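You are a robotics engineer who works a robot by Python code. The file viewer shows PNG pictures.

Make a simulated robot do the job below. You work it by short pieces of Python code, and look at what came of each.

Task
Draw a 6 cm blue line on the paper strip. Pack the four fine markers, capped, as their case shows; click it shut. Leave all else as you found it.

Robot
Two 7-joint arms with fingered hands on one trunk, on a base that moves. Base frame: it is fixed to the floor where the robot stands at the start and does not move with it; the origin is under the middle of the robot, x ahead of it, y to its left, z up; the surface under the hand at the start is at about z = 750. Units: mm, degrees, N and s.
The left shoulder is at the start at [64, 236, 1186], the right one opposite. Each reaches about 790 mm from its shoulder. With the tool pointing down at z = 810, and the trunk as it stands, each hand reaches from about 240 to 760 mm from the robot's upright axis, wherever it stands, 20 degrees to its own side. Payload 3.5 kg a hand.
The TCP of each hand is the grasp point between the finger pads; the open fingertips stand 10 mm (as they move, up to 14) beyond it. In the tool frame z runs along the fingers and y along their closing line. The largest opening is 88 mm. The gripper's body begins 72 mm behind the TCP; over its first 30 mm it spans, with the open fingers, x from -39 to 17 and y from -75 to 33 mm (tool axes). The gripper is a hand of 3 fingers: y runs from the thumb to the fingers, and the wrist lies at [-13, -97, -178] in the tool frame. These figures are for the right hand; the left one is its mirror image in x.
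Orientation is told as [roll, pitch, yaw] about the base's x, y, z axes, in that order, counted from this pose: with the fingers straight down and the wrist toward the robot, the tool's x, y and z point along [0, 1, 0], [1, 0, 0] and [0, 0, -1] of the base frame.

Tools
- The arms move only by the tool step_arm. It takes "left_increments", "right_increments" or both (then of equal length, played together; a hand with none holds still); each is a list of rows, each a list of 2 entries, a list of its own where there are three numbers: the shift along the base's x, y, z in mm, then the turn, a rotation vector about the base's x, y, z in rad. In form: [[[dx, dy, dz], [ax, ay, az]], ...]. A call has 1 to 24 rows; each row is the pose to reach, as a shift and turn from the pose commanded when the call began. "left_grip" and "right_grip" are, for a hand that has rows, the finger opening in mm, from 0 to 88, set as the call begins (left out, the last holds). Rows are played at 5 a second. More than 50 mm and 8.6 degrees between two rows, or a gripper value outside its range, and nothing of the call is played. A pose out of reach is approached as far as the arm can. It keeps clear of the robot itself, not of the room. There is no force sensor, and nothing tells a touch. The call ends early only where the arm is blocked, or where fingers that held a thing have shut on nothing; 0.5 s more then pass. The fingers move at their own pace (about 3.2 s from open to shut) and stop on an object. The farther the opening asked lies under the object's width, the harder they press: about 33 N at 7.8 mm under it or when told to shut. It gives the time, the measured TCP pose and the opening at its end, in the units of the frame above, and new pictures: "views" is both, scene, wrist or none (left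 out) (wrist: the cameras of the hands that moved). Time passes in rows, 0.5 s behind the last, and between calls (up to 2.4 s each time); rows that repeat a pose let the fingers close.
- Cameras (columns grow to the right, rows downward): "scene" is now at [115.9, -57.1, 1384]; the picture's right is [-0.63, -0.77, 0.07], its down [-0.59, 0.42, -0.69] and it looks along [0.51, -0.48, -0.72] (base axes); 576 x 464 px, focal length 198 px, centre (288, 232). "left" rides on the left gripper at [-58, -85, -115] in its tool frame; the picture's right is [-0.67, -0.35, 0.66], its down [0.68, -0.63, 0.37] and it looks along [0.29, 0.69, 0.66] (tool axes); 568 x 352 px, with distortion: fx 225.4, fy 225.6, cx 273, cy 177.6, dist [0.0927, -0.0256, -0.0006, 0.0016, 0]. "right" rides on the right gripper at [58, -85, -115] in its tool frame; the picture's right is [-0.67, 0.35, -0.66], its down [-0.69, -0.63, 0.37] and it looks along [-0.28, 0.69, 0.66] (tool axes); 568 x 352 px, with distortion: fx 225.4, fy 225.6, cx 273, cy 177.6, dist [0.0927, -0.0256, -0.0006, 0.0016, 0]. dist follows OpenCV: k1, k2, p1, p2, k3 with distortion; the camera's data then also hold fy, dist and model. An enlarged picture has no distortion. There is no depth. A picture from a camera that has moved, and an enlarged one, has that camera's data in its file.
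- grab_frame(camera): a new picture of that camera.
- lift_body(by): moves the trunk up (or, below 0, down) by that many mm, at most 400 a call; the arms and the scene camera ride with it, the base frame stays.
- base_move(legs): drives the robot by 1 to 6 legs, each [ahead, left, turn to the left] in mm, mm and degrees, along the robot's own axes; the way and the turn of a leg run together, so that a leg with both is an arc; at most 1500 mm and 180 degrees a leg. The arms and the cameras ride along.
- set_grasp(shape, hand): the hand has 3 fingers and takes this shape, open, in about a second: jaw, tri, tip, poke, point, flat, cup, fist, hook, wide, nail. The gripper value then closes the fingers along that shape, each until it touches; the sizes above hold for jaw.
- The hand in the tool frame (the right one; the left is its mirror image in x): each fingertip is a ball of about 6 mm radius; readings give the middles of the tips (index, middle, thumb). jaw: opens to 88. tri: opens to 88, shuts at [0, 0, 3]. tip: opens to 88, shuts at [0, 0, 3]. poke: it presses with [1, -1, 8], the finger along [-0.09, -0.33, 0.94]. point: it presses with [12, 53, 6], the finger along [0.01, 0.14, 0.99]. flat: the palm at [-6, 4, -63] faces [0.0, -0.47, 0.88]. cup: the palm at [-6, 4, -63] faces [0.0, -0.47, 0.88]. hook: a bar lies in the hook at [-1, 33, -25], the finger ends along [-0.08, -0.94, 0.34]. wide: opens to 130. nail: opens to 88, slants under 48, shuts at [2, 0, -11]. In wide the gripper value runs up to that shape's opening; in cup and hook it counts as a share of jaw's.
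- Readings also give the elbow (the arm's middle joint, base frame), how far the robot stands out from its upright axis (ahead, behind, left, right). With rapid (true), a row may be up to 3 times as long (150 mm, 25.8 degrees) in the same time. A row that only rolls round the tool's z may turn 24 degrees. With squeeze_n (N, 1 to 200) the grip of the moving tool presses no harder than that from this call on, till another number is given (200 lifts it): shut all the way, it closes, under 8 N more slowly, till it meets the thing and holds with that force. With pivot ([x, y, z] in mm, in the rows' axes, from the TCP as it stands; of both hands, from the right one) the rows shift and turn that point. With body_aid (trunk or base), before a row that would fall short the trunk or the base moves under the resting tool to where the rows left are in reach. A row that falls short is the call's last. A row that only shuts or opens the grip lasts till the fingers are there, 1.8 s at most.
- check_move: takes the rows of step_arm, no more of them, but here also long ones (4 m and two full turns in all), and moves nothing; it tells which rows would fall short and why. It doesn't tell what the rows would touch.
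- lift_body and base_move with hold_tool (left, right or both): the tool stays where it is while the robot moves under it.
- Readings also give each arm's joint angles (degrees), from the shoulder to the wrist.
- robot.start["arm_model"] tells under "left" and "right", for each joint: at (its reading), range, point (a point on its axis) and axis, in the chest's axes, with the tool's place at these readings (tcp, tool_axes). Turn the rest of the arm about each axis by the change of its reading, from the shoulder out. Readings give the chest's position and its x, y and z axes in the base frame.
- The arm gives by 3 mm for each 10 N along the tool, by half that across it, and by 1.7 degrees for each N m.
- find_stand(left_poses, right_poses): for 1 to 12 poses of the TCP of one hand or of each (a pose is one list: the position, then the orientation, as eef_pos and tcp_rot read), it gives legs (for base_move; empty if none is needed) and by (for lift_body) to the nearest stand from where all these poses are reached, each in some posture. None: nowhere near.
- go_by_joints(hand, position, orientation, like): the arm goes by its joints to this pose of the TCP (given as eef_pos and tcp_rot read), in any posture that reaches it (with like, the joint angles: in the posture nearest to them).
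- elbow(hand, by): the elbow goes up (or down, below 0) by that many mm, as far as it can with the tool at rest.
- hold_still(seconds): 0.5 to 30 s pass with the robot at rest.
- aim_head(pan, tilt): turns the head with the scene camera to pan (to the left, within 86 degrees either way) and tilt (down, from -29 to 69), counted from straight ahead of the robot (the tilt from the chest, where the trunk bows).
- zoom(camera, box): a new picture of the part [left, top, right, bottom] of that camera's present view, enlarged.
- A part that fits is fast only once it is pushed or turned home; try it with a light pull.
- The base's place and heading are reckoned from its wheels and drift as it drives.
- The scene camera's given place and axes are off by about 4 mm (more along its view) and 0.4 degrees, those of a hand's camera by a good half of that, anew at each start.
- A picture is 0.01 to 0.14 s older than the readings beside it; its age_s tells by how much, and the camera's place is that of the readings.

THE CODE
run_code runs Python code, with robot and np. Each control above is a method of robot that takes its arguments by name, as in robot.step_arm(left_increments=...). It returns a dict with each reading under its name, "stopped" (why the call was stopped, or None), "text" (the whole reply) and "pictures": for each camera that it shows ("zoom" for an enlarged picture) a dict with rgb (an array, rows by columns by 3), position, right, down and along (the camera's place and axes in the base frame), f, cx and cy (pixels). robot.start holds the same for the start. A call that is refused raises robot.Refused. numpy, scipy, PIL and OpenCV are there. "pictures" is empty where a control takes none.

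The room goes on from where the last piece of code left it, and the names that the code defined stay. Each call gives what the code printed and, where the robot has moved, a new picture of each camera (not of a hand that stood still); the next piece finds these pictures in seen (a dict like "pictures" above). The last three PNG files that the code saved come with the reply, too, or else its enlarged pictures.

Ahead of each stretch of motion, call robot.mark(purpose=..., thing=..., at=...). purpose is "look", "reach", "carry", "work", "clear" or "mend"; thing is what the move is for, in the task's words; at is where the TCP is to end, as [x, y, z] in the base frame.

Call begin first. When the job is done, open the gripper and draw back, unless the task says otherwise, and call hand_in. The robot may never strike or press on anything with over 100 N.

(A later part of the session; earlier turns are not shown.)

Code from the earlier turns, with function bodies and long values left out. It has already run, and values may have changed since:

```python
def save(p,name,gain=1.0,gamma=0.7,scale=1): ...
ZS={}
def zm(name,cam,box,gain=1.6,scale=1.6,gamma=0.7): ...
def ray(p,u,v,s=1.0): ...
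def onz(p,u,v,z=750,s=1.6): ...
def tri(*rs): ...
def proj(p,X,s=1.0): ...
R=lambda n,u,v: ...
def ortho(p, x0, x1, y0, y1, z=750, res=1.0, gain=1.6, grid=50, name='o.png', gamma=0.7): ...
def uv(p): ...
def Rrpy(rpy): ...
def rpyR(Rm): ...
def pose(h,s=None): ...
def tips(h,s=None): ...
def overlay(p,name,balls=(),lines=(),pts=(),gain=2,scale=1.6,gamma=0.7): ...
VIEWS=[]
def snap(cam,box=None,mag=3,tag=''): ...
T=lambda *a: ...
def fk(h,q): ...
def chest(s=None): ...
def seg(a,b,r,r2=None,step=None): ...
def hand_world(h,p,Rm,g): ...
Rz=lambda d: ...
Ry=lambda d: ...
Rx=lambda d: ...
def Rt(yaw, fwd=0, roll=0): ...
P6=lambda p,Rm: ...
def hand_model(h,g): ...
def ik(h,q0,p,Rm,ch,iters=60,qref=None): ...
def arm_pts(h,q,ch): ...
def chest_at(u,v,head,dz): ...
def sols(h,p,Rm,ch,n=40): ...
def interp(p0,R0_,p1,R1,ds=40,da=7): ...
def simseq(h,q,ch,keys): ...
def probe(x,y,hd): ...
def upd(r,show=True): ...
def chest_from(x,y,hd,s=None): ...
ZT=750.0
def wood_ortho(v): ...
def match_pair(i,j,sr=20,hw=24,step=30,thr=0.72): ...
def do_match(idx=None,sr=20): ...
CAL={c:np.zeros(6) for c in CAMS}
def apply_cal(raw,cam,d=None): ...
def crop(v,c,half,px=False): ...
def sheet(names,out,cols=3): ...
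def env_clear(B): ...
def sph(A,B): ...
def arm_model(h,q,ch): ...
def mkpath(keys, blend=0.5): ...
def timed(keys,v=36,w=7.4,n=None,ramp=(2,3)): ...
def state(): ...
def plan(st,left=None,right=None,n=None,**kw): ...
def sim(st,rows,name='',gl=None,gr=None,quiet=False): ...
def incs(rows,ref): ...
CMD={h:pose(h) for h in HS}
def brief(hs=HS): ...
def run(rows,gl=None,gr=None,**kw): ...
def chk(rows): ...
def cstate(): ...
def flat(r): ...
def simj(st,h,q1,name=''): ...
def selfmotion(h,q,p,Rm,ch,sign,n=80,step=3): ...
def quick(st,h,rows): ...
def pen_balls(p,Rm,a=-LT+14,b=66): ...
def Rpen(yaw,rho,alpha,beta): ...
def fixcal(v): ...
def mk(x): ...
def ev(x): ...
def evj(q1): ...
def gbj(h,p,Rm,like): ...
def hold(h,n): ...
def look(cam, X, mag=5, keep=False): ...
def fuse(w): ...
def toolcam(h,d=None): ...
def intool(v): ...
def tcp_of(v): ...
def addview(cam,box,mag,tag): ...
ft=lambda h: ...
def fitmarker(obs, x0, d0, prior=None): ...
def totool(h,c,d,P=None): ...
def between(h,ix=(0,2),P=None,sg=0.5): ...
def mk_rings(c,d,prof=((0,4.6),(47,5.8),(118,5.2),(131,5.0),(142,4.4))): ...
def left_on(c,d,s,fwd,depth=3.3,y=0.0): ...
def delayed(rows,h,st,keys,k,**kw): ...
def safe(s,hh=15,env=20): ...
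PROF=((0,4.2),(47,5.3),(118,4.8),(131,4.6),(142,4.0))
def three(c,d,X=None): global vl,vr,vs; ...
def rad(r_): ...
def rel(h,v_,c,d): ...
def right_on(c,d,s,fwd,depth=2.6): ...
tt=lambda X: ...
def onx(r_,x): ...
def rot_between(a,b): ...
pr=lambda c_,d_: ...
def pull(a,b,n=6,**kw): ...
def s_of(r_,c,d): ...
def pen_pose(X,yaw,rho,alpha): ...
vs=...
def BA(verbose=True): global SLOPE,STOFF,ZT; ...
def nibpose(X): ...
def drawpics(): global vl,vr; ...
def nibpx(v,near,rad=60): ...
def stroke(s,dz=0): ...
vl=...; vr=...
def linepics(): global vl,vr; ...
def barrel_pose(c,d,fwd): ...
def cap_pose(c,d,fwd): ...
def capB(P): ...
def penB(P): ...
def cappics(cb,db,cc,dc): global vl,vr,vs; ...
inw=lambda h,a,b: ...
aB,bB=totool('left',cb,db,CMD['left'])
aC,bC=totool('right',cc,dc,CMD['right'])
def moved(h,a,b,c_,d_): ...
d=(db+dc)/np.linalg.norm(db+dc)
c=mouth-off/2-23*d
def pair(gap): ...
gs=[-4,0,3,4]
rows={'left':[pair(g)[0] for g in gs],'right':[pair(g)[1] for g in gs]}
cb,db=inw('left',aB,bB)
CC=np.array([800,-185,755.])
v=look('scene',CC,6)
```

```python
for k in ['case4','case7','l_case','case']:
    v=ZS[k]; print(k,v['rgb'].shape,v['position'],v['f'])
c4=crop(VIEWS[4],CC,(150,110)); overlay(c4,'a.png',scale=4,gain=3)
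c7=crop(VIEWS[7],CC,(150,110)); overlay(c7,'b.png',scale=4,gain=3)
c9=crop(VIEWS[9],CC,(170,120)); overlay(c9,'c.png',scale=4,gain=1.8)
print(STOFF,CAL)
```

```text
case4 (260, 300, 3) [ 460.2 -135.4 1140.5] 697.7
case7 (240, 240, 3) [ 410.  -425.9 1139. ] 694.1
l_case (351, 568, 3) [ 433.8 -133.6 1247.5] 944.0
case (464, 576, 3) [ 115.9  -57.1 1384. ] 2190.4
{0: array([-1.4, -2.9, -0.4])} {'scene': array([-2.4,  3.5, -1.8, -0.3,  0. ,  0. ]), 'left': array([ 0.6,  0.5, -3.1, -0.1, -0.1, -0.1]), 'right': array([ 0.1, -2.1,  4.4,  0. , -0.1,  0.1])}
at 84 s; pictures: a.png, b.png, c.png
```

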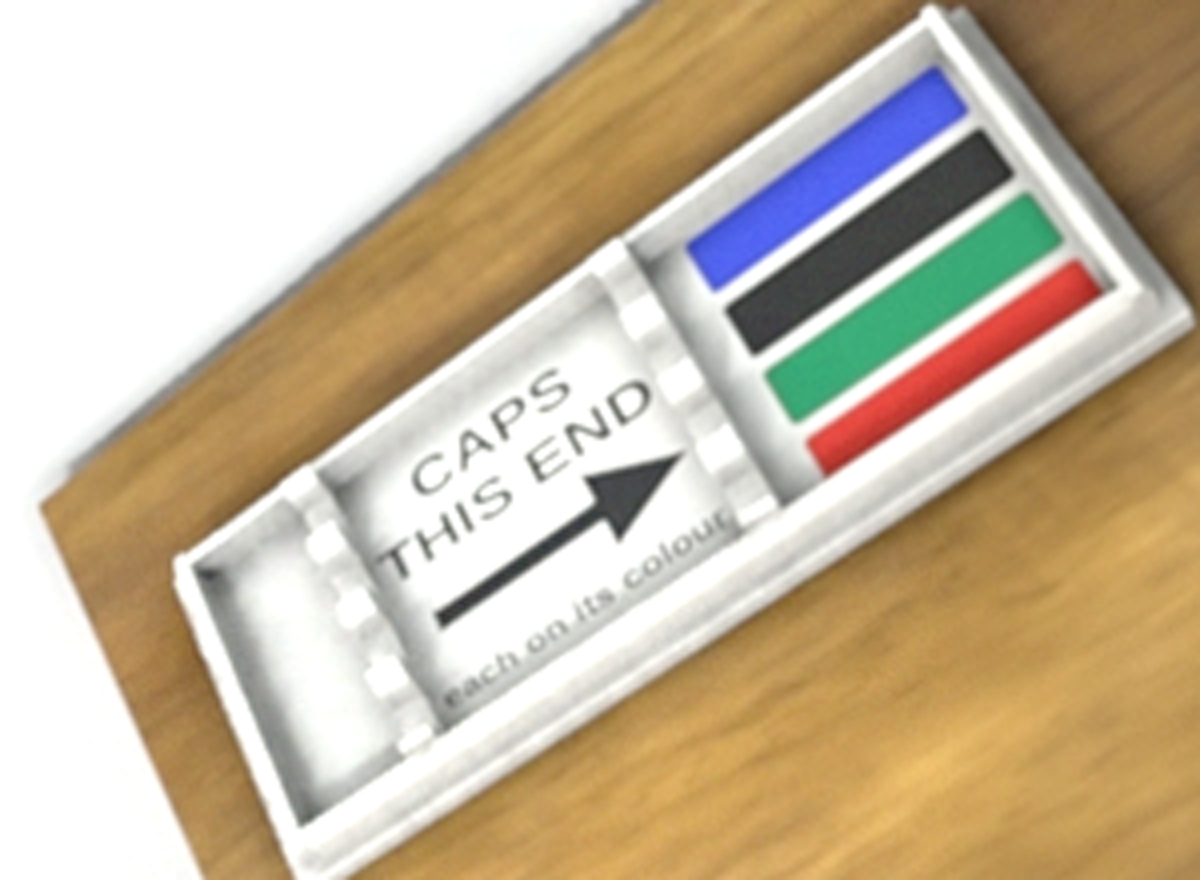

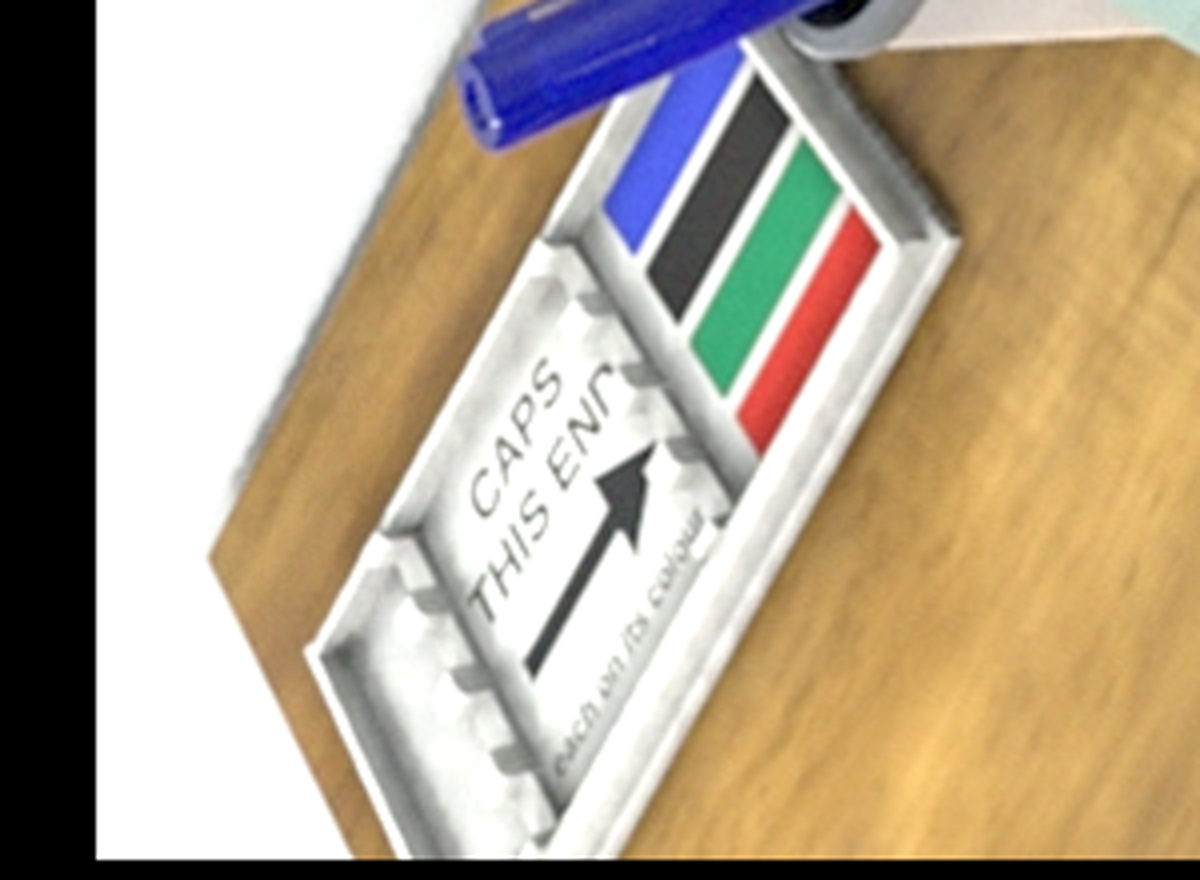

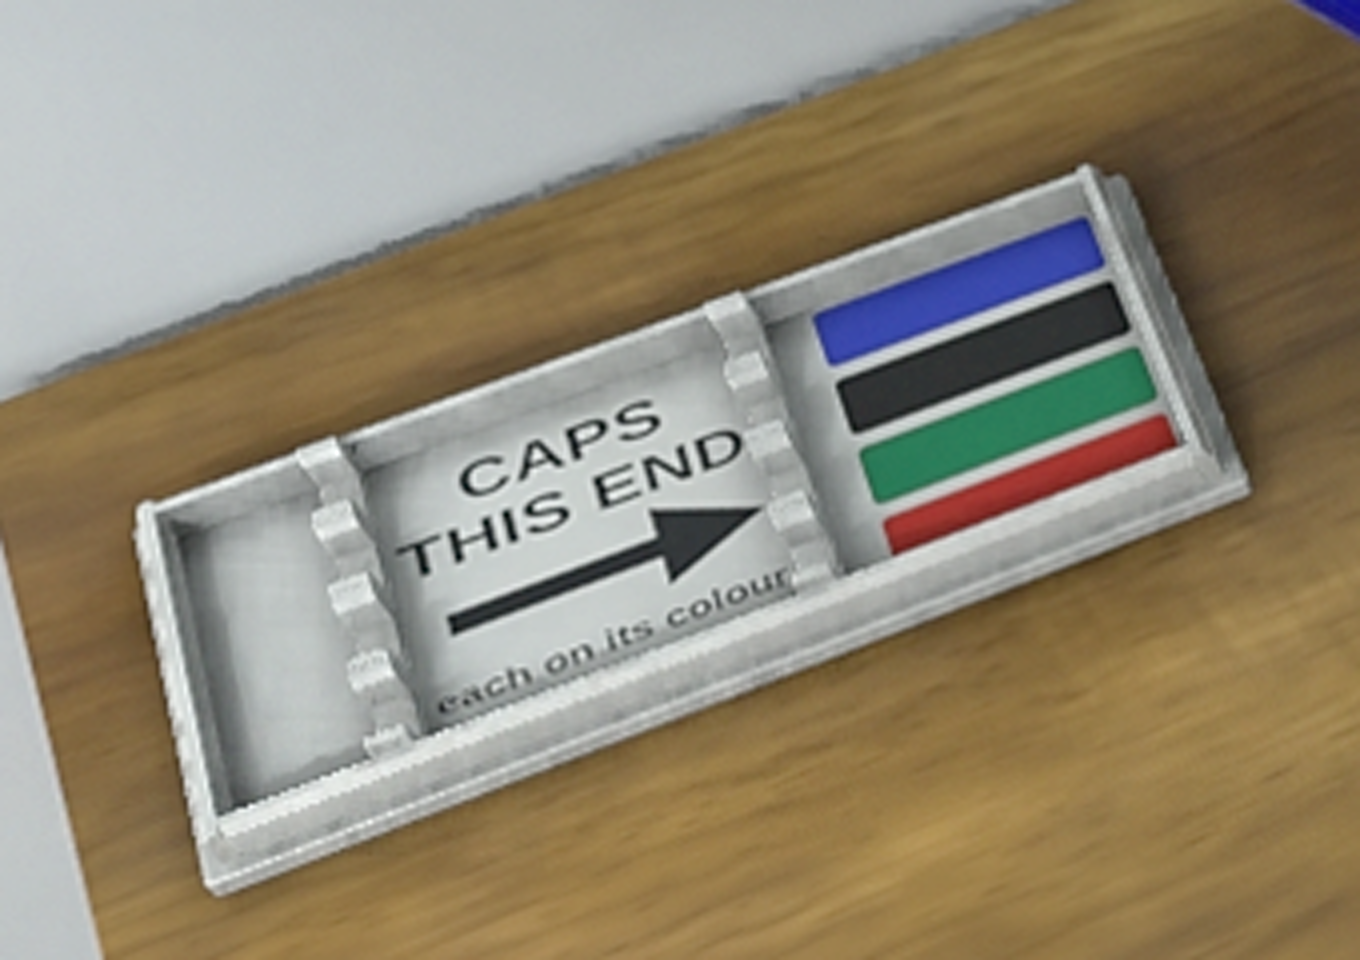

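```python
T4=lambda *a: tri(*[ray(v,x,y,4) for v,x,y in a])
F={
'arrow tip':[(c4,686,453),(c7,659,439),(c9,766,509)],
'arrow L':[(c4,582,478),(c7,591,480),(c9,652,509)],
'arrow R':[(c4,622,538),(c7,636,554),(c9,669,585)],
'blue FL':[(c4,684,248),(c7,603,209),(c9,812,315)],
'blue NL':[(c4,715,295),(c7,635,256),(c9,831,368)],
'black FL':[(c4,723,309),(c7,645,273),(c9,835,381)],
'black NL':[(c4,754,357),(c7,679,325),(c9,854,435)],
'green FL':[(c4,763,374),(c7,690,345),(c9,859,450)],
'green NL':[(c4,795,425),(c7,724,397),(c9,877,505)],
'red FL':[(c4,805,440),(c7,735,416),(c9,883,520)],
'blue FR':[(c4,936,64),(c9,1085,216)],
'green NR':[(c4,1066,239),(c9,1158,397)],
'rim FL':[(c4,181,553),(c7,307,648),(c9,147,502)],
'rim FR':[(c4,930,6),(c9,1086,166)],
'rim in NR':[(c4,1112,285),(c7,882,244),(c9,1184,444)],
'rim in NL':[(c4,301,827),(c9,221,820)],
'base NR top':[(c4,1192,312),(c7,958,234),(c9,1249,478)],
'base NR bot':[(c4,1190,326),(c7,962,243),(c9,1248,493)],
'rib1 far topL':[(c4,284,482),(c7,370,545),(c9,296,451)],
'rib1 far topR':[(c4,309,464),(c7,381,529),(c9,333,436)],
'rib2 far topR':[(c4,619,238),(c7,540,237),(c9,739,291)],
'tooth1a':[(c4,322,538),(c7,409,592),(c9,335,517)],
'tooth1b':[(c4,352,604),(c7,447,672),(c9,351,591)],
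'tooth1c':[(c4,383,672),(c7,485,753),(c9,368,664)],
'tooth2a':[(c4,640,312),(c7,572,295),(c9,745,365)],
'tooth2b':[(c4,678,376),(c7,617,368),(c9,767,436)],
'tooth2c':[(c4,716,443),(c7,660,444),(c9,790,508)],
}
FX={k:T4(*o) for k,o in F.items()}
yaw=-14
def cf(p,C=np.array([800,-185,ZT]),yaw=-14): return Rz(yaw).T@(p-C)
for k,(x,e) in FX.items(): print(k,x,cf(x),e)
print(cf(onz(c9,218,895,ZT,4)),cf(onz(c9,1248,493,ZT,4)))
```

```text
arrow tip [ 786.5 -192.3  753.4] [-11.3 -10.4   3.7] [0.1, 0.1, 0.1]
arrow L [ 798.7 -178.9  754.3] [-2.7  5.6  4.5] [0.3, 0.2, 0.3]
arrow R [ 782.5 -174.6  754.2] [-19.5   5.9   4.4] [0.8, 0.1, 0.9]
blue FL [ 818.8 -218.   754.3] [ 26.2 -27.5   4.5] [0.1, 0.3, 0.4]
blue NL [ 806.8 -214.8  753.5] [ 13.8 -27.3   3.8] [0.1, 0.1, 0.0]
black FL [ 802.8 -213.7  754. ] [  9.7 -27.2   4.2] [0.1, 0.2, 0.3]
black NL [ 790.4 -210.4  753.8] [ -3.2 -27.    4. ] [0.1, 0.0, 0.1]
green FL [ 786.  -209.2  754.3] [ -7.8 -26.8   4.5] [0.1, 0.3, 0.2]
green NL [ 774.2 -205.8  753.6] [-20.  -26.4   3.8] [0.1, 0.1, 0.1]
red FL [ 769.9 -204.8  754.2] [-24.4 -26.5   4.4] [0.0, 0.0, 0.1]
blue FR [ 805.  -262.6  756. ] [ 23.6 -74.    6.3] [0.0, 0.0]
green NR [ 760.6 -250.4  755.2] [-22.4 -73.    5.4] [0.1, 0.1]
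rim FL [ 850.  -122.4  761.9] [33.4 72.9 12.1] [0.2, 0.0, 0.2]
rim FR [ 809.4 -267.6  761.9] [ 29.2 -77.9  12.2] [0.0, 0.0]
rim in NR [ 744.  -247.1  760.1] [-39.3 -73.8  10.3] [0.4, 0.2, 0.3]
rim in NL [ 789.5 -103.7  752.9] [-29.9  76.3   3.1] [0.3, 0.3]
base NR top [ 736.1 -252.2  752.2] [-45.8 -80.6   2.4] [0.2, 0.8, 0.7]
base NR bot [ 735.5 -250.7  750.5] [-46.7 -79.4   0.8] [0.3, 0.4, 0.2]
rib1 far topL [ 844.4 -144.1  760.5] [33.2 50.5 10.7] [0.4, 0.4, 0.5]
rib1 far topR [ 840.4 -149.5  762.9] [30.6 44.2 13.1] [0.3, 0.6, 0.5]
rib2 far topR [ 823.2 -211.2  763.1] [ 28.9 -19.8  13.3] [0.1, 0.2, 0.3]
tooth1a [ 830.9 -142.   757.7] [19.6 49.2  7.9] [0.4, 1.0, 0.6]
tooth1b [ 813.9 -137.3  758.1] [ 1.9 49.6  8.3] [0.4, 1.0, 0.5]
tooth1c [ 797.3 -132.8  758.5] [-15.3  50.    8.7] [0.7, 1.1, 0.4]
tooth2a [ 813.  -204.7  758.5] [ 17.4 -15.9   8.7] [0.8, 1.2, 0.4]
tooth2b [ 796.1 -200.   758.5] [ -0.1 -15.5   8.7] [0.6, 0.9, 0.5]
tooth2c [ 779.4 -195.3  758.8] [-17.5 -15.    9. ] [0.4, 1.0, 0.7]
[-41.5  80.4   0. ] [-45.8 -79.5   0. ]
at 84 s; pictures: none, as the robot has not moved
```

```python
obs=[(ray(vl,668,486,1.5),0,0.5),(ray(vl,423,783,1.5),47,0.7),(ray(vl,73,1192,1.5),141,0.5),(ray(vl,310,910,1.5),None,0.5),
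     (ray(vr,178,235,1.3),0,0.5),(ray(vr,797,918,1.3),141,0.5),(ray(vr,735,862,1.3),None,0.5)]
c1,d1=fitmarker(obs,c,d)
print(c1,d1*100,c,d*100)
rel('left',vl,c1,d1); rel('right',vr,c1,d1)
print(tri(ray(vl,668,486,1.5),ray(vr,178,235,1.3)),tri(ray(vl,73,1192,1.5),ray(vr,797,918,1.3)))
print(np.linalg.norm(tri(ray(vl,668,486,1.5),ray(vr,178,235,1.3))[0]-tri(ray(vl,73,1192,1.5),ray(vr,797,918,1.3))[0]))
three(c1,d1)
```

```text
fit resid 1.49
[ 398.3 -440.9  908.2] [ 86.8 -48.8  -9.3] [ 399.1 -441.   907.2] [ 85.3 -50.8 -11.9]
left [-83.1  -1.3 -16.6] [98.5  0.2 17.5] [(80.3, array([-1.1,  7.2,  6.3])), (94.2, array([-0.5, 10.3,  2.9])), (82.9, array([-0.9, -6.3,  5.3]))]
right [26.3  2.4  1.7] [-99.6  -8.    4.4] [(20.4, array([-0.6,  8. ,  0.5])), (34.5, array([-0.7,  9.8,  1.3])), (28.3, array([ 0.7, -9.3, -1.7]))]
(array([ 398.4, -440.8,  908.3]), [0.4, 0.4]) (array([ 520.9, -509.6,  895.4]), [0.2, 0.2])
141.05386210877492
at 84 s; pictures: c.png, a.png, b.png
```

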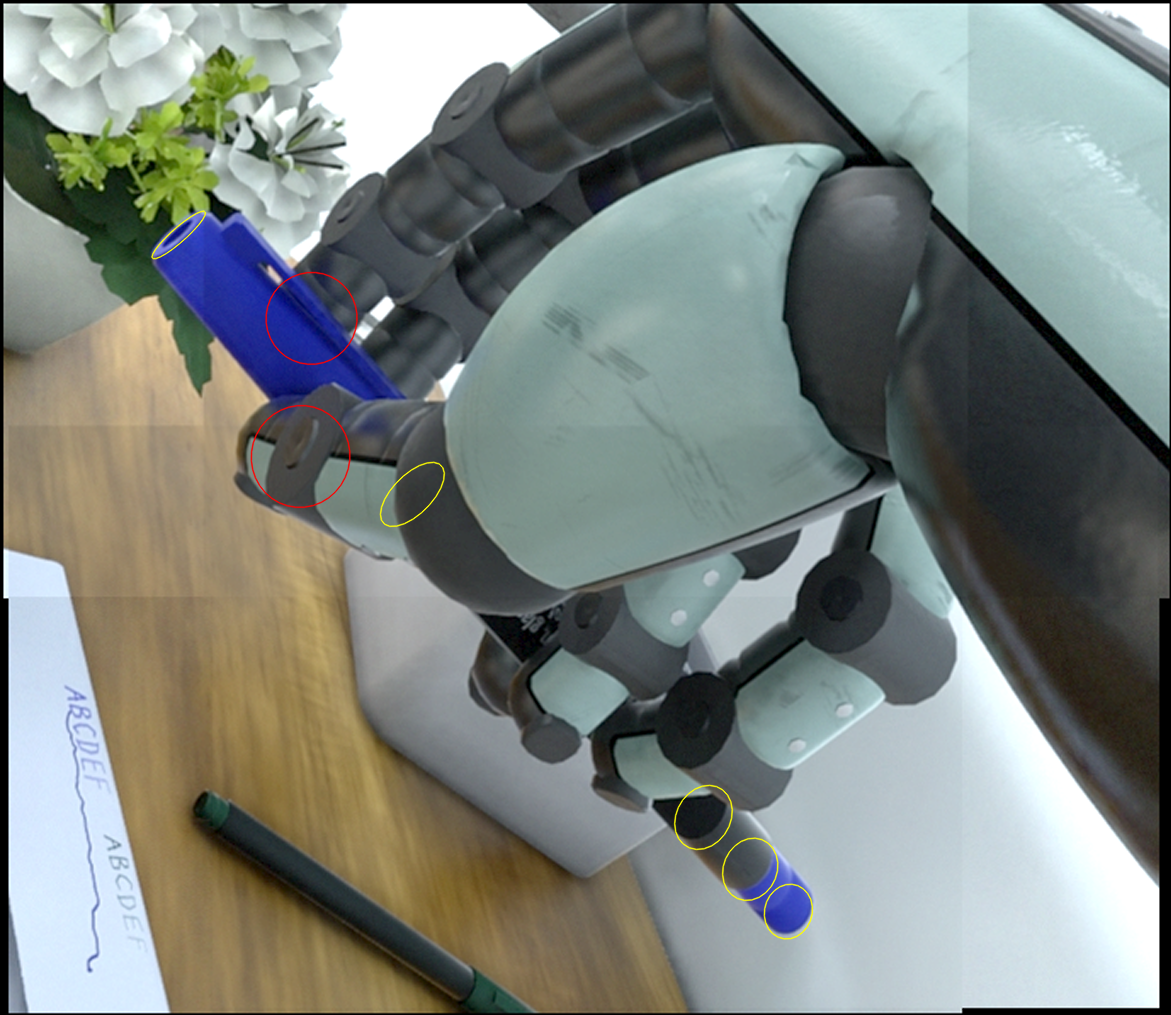

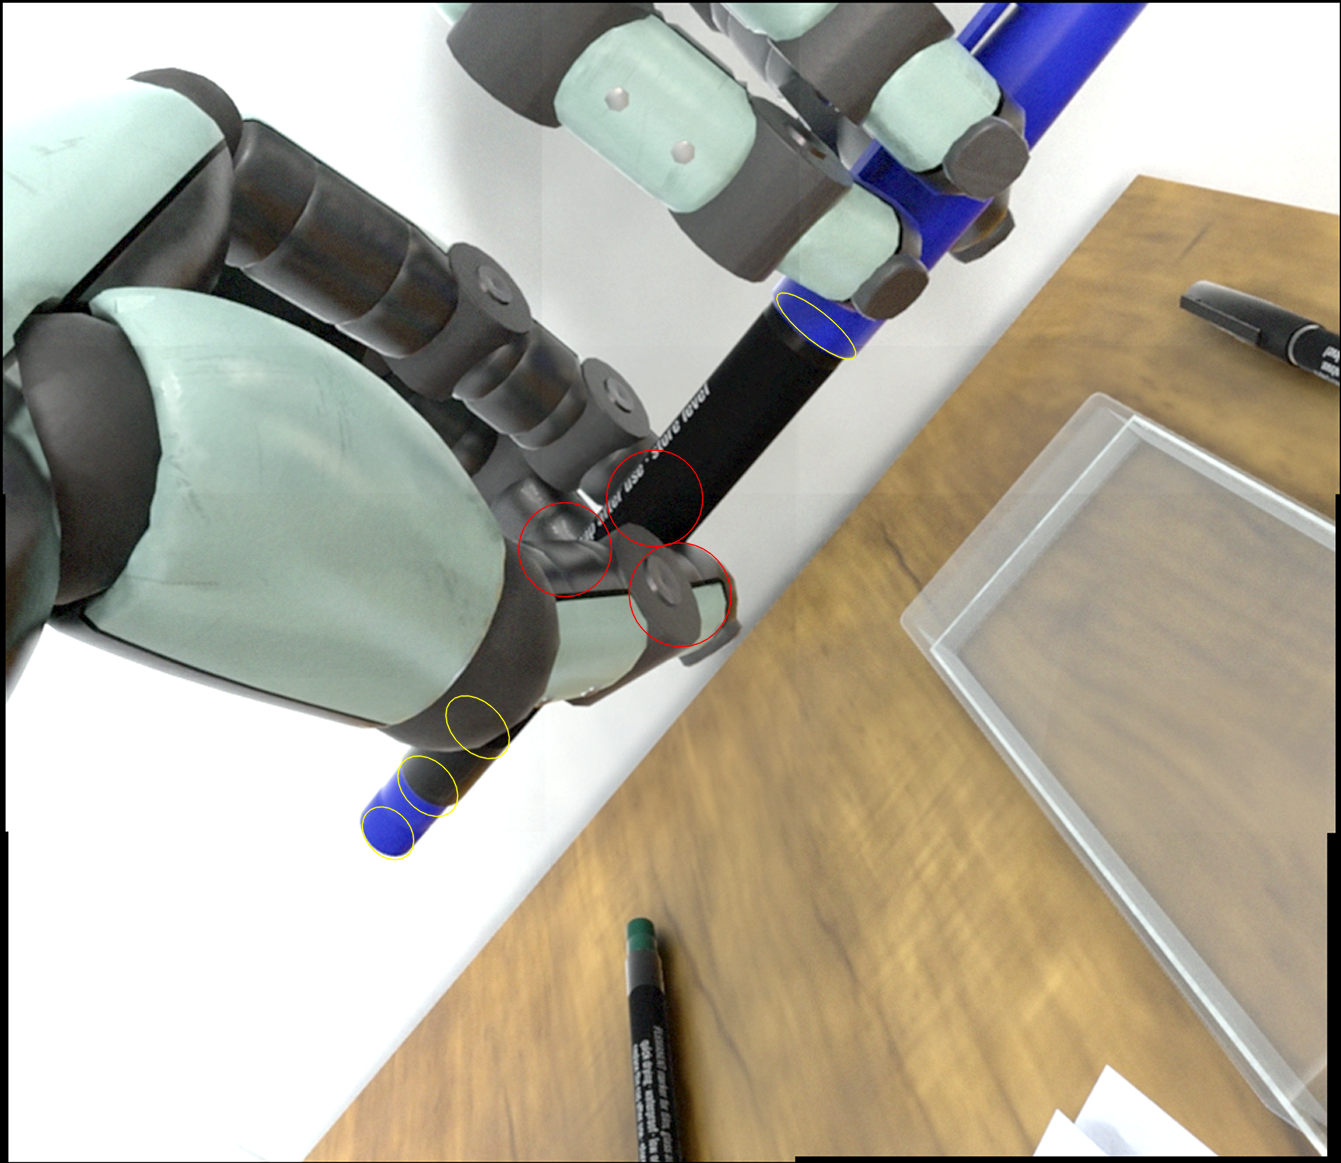

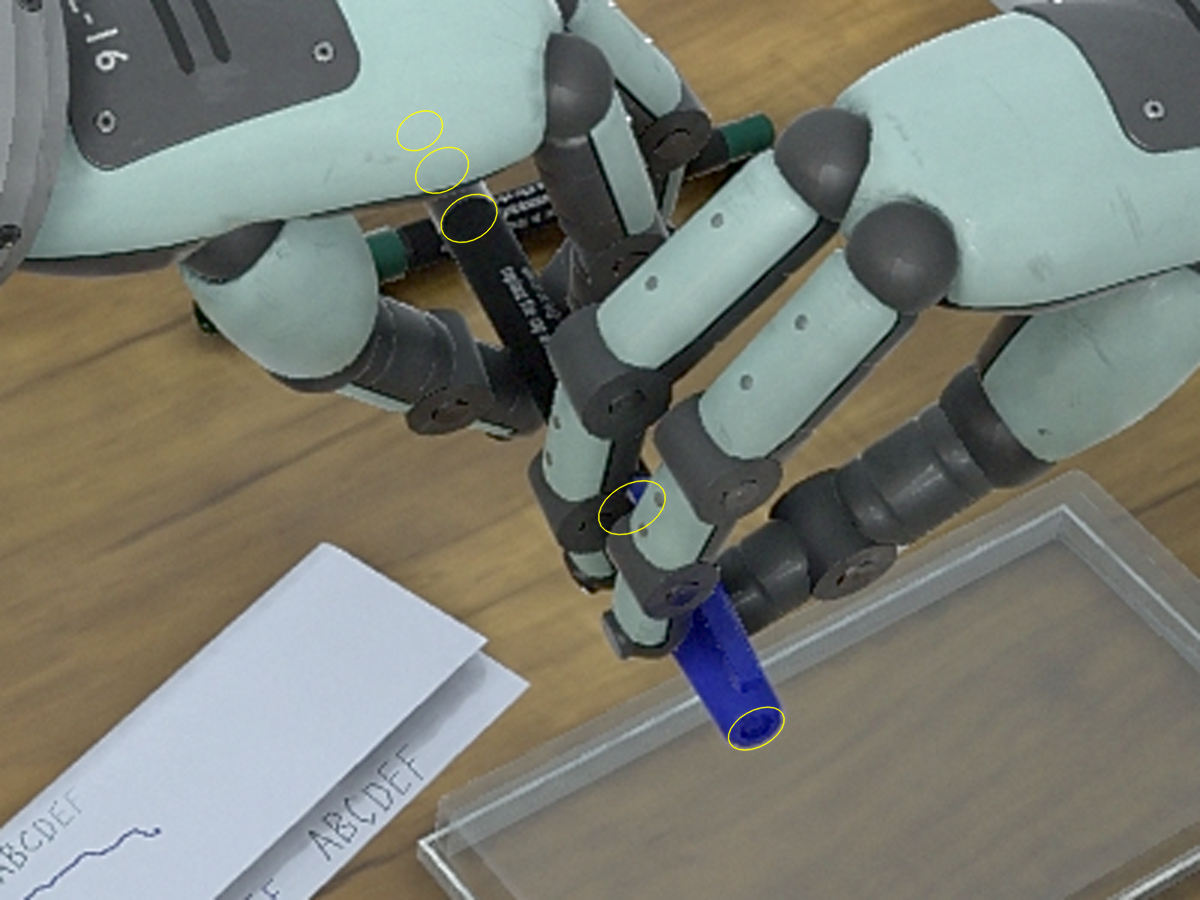

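```python
c,d=c1,d1
PL=left_on(c,d,84,28,3.4)
st=cstate()
rows=plan(st,left=[PL],n=3)
rows={'left':[CMD['left']]*2+rows['left']}
s=sim(st,rows,'regrip',gl=20)
if s['hh']>4 and chk(rows):
    robot.mark(purpose='mend',thing='blue marker',at=[float(x) for x in PL[0]])
    run(rows,gl=20)
    three(c,d)
```

```text
== regrip: 6 rows, hand-hand 14
  left err 0.1 dq 7 q [ 82.  26. -65.  73. 126. -39. -32.] elb [ 584.  -58. 1026.] {'plant': 52}
every row is in reach
NOTE ["left joints allow a turn about the tool's z of: [50.0, -10.0]"]
left [472.2, -481.8, 904.3] [-6.2, -27.7, -116.3] w 18.3 off [ 0.  -1.1  0.9] [0.2 0.  0.1] 
   tips [[-4.6, 16.4, 4.0], [8.6, 16.1, 4.2], [-0.5, -16.6, 3.1]] q [81.9, 27.1, -65.5, 74.1, 125.4, -38.6, -31.1] elb [585.5, -52.2, 1027.8]
at 86 s; pictures: scene, left, c.png, a.png, b.png
```

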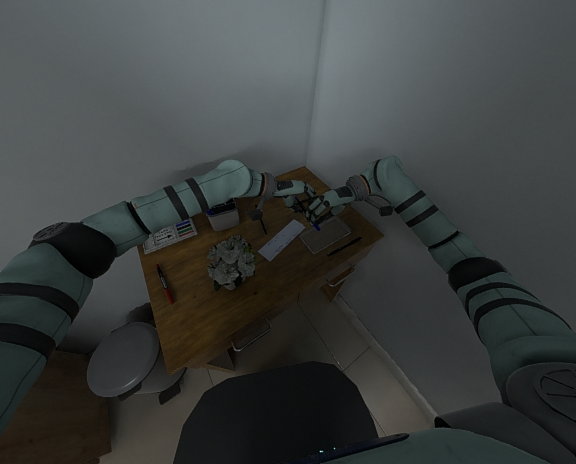

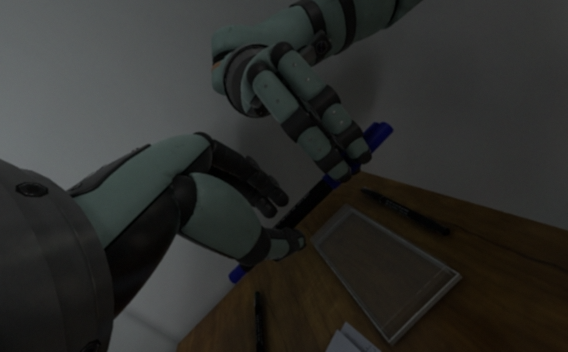

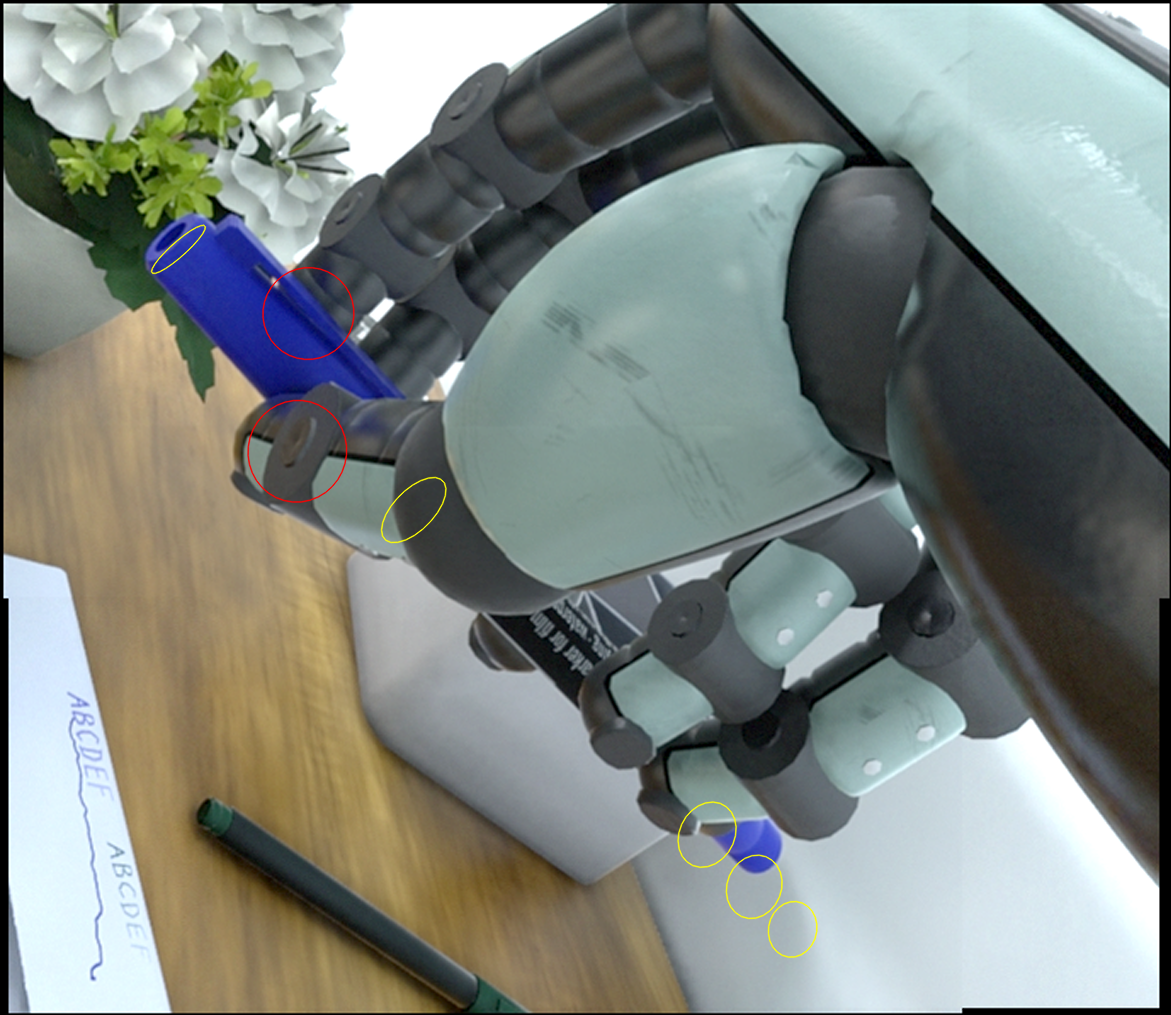

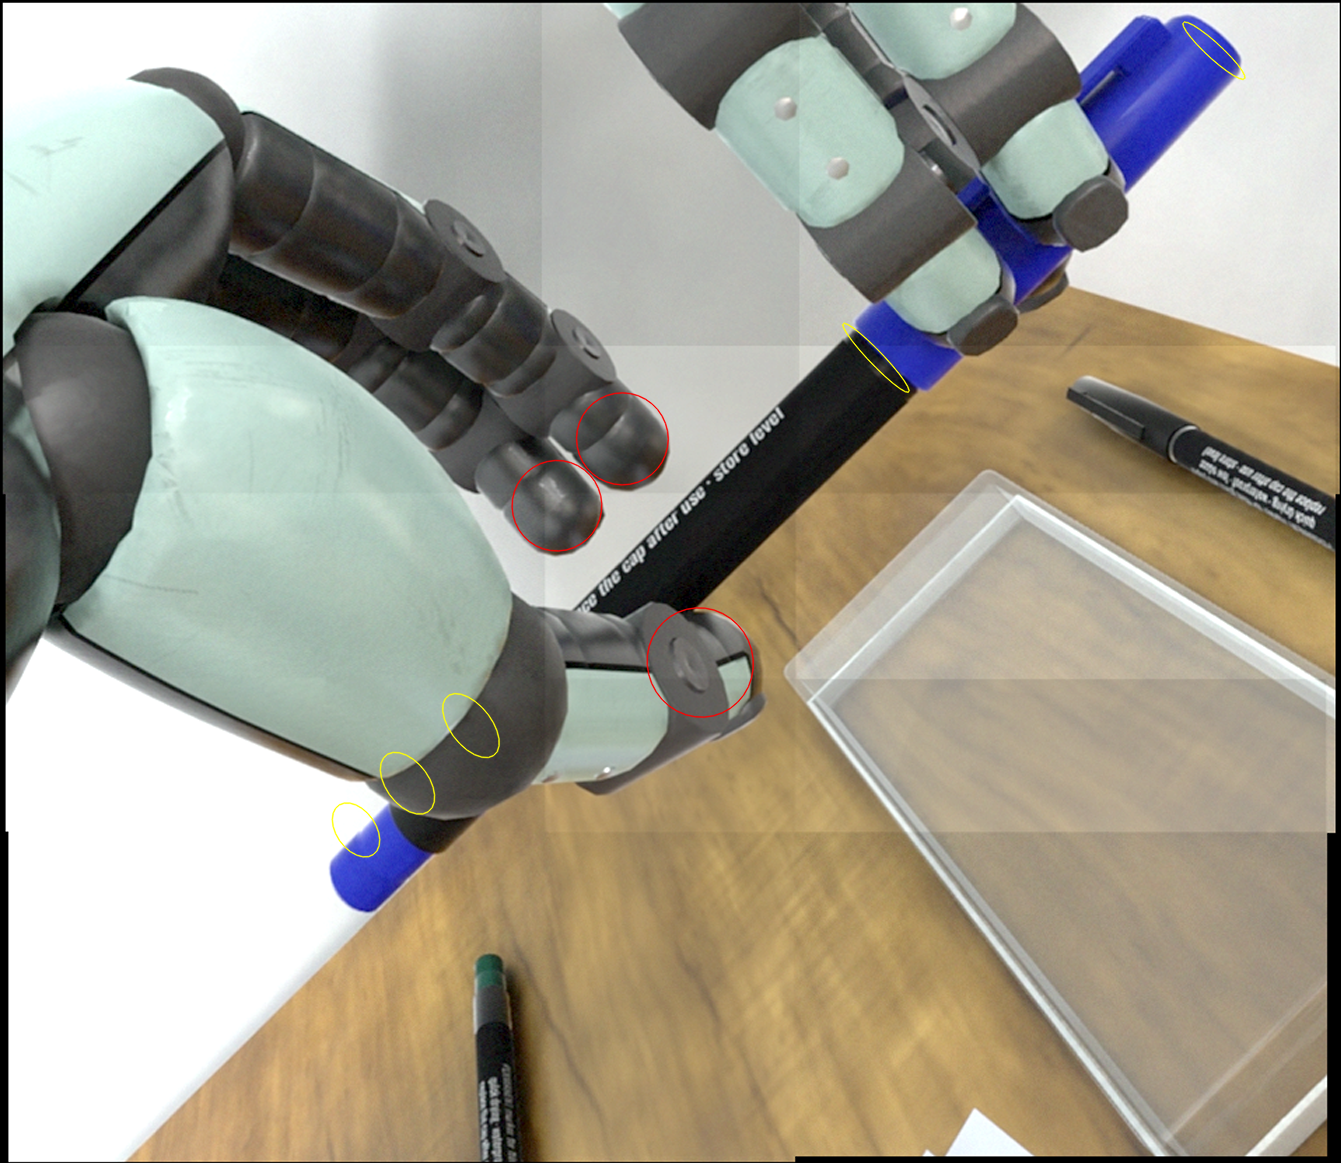

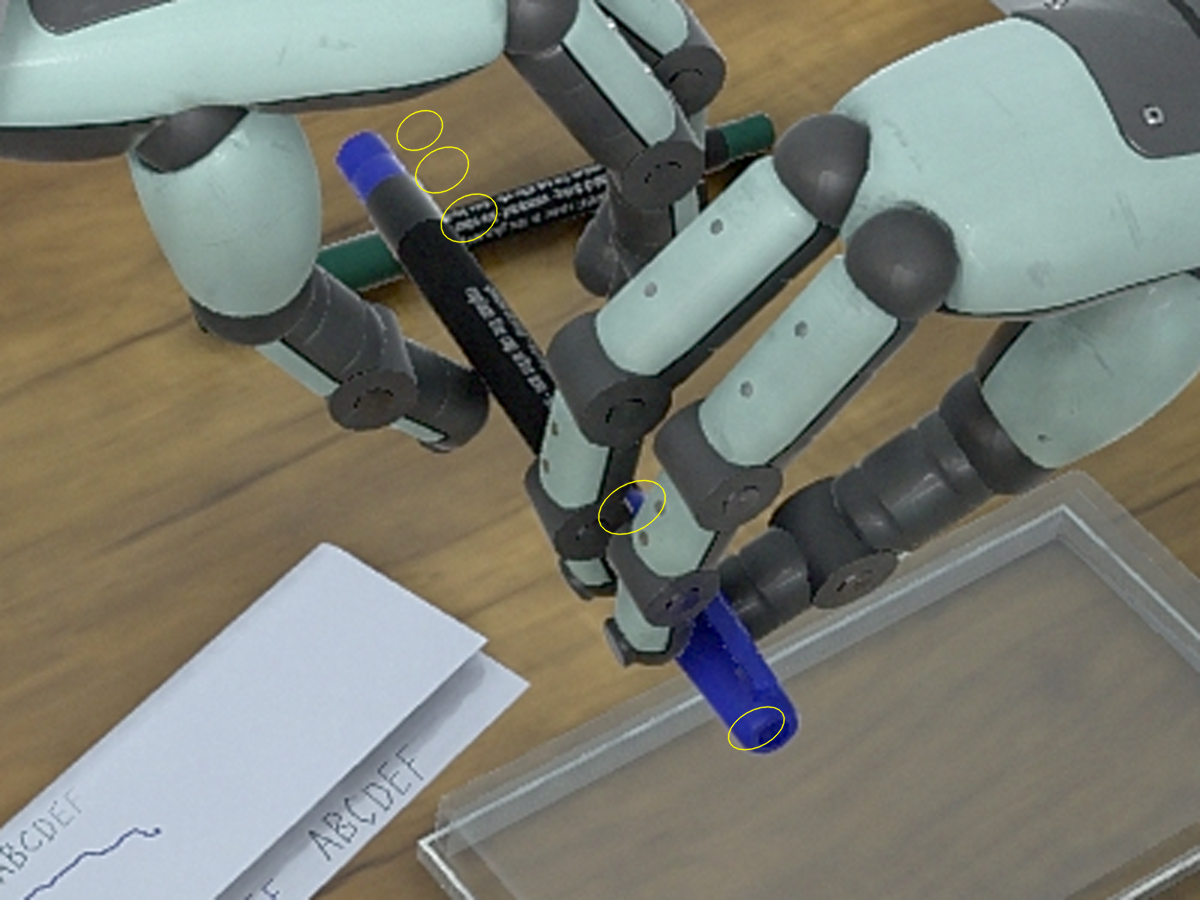

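```python
obs=[(ray(vl,1213,43,1.4),0,0.5),(ray(vl,886,354,1.4),47,0.7),(ray(vl,354,886,1.4),141,0.5),(ray(vl,740,513,1.4),None,0.5),
     (ray(vr,173,237,1.7),0,0.7),(ray(vr,757,846,1.7),141,0.7),(ray(vs,770,730,3),0,1),(ray(vs,358,151,3),141,1),(ray(vs,480,322,3),None,1)]
c,d=fitmarker(obs,c,d)
print(c,d*100)
rel('left',vl,c,d); rel('right',vr,c,d)
PL=left_on(c,d,84,28,3.4); print(PL[0]-CMD['left'][0],PL[0]-tcp_of(vl)[0],rpyR(PL[1]))
```

```text
fit resid 1.05
[ 396.7 -441.3  908.7] [ 90.9 -40.6  -9.4]
left [-85.8  -0.2   3.4] [99.6 -7.8 -4.2] [(79.6, array([ 1.9, 22.8,  4. ])), (92.8, array([ 2. , 23.5,  4.7])), (86.3, array([-0.6, -9.7,  3.4]))]
right [26.6  0.1  0.6] [-99.6  -0.6   9.3] [(21.4, array([0. , 8.7, 0.6])), (35.5, array([0. , 9.5, 0.7])), (27.8, array([-0.1, -9.1, -1.9]))]
[1.8 6.7 0.4] [1.7 7.8 0.2] [  -6.1  -27.9 -111.2]
at 86 s; pictures: none, as the robot has not moved
```

```python
PL=(PL[0]+np.array([0,0.6,-0.5]),PL[1])
st=cstate(); rows=plan(st,left=[PL],n=2,ramp=(0,1)); rows['left']+=[PL]*3
s=sim(st,rows,'close',gl=0)
if s['hh']>4:
    robot.mark(purpose='mend',thing='blue marker',at=[float(x) for x in PL[0]])
    run(rows,gl=0,squeeze_n=10)
    three(c,d)
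```

```text
== close: 5 rows, hand-hand 21
  left err 0.0 dq 6 q [ 84.  30. -71.  80. 118. -29. -23.] elb [ 596.  -44. 1040.] {'plant': 59}
NOTE ["left joints allow a turn about the tool's z of: [70.0, 0.0]"]
left [473.6, -473.0, 903.5] [-6.4, -27.6, -111.0] w 4.5 off [-0.4  0.4  0.2] [0.3 0.1 0.1] 
   tips [[-3.7, 8.8, 3.4], [9.2, 7.7, 2.1], [0.3, -10.3, 2.0]] q [84.0, 31.4, -71.4, 81.1, 116.8, -28.5, -21.5] elb [596.8, -41.9, 1043.8]
at 88 s; pictures: scene, left, c.png, a.png, b.png
```

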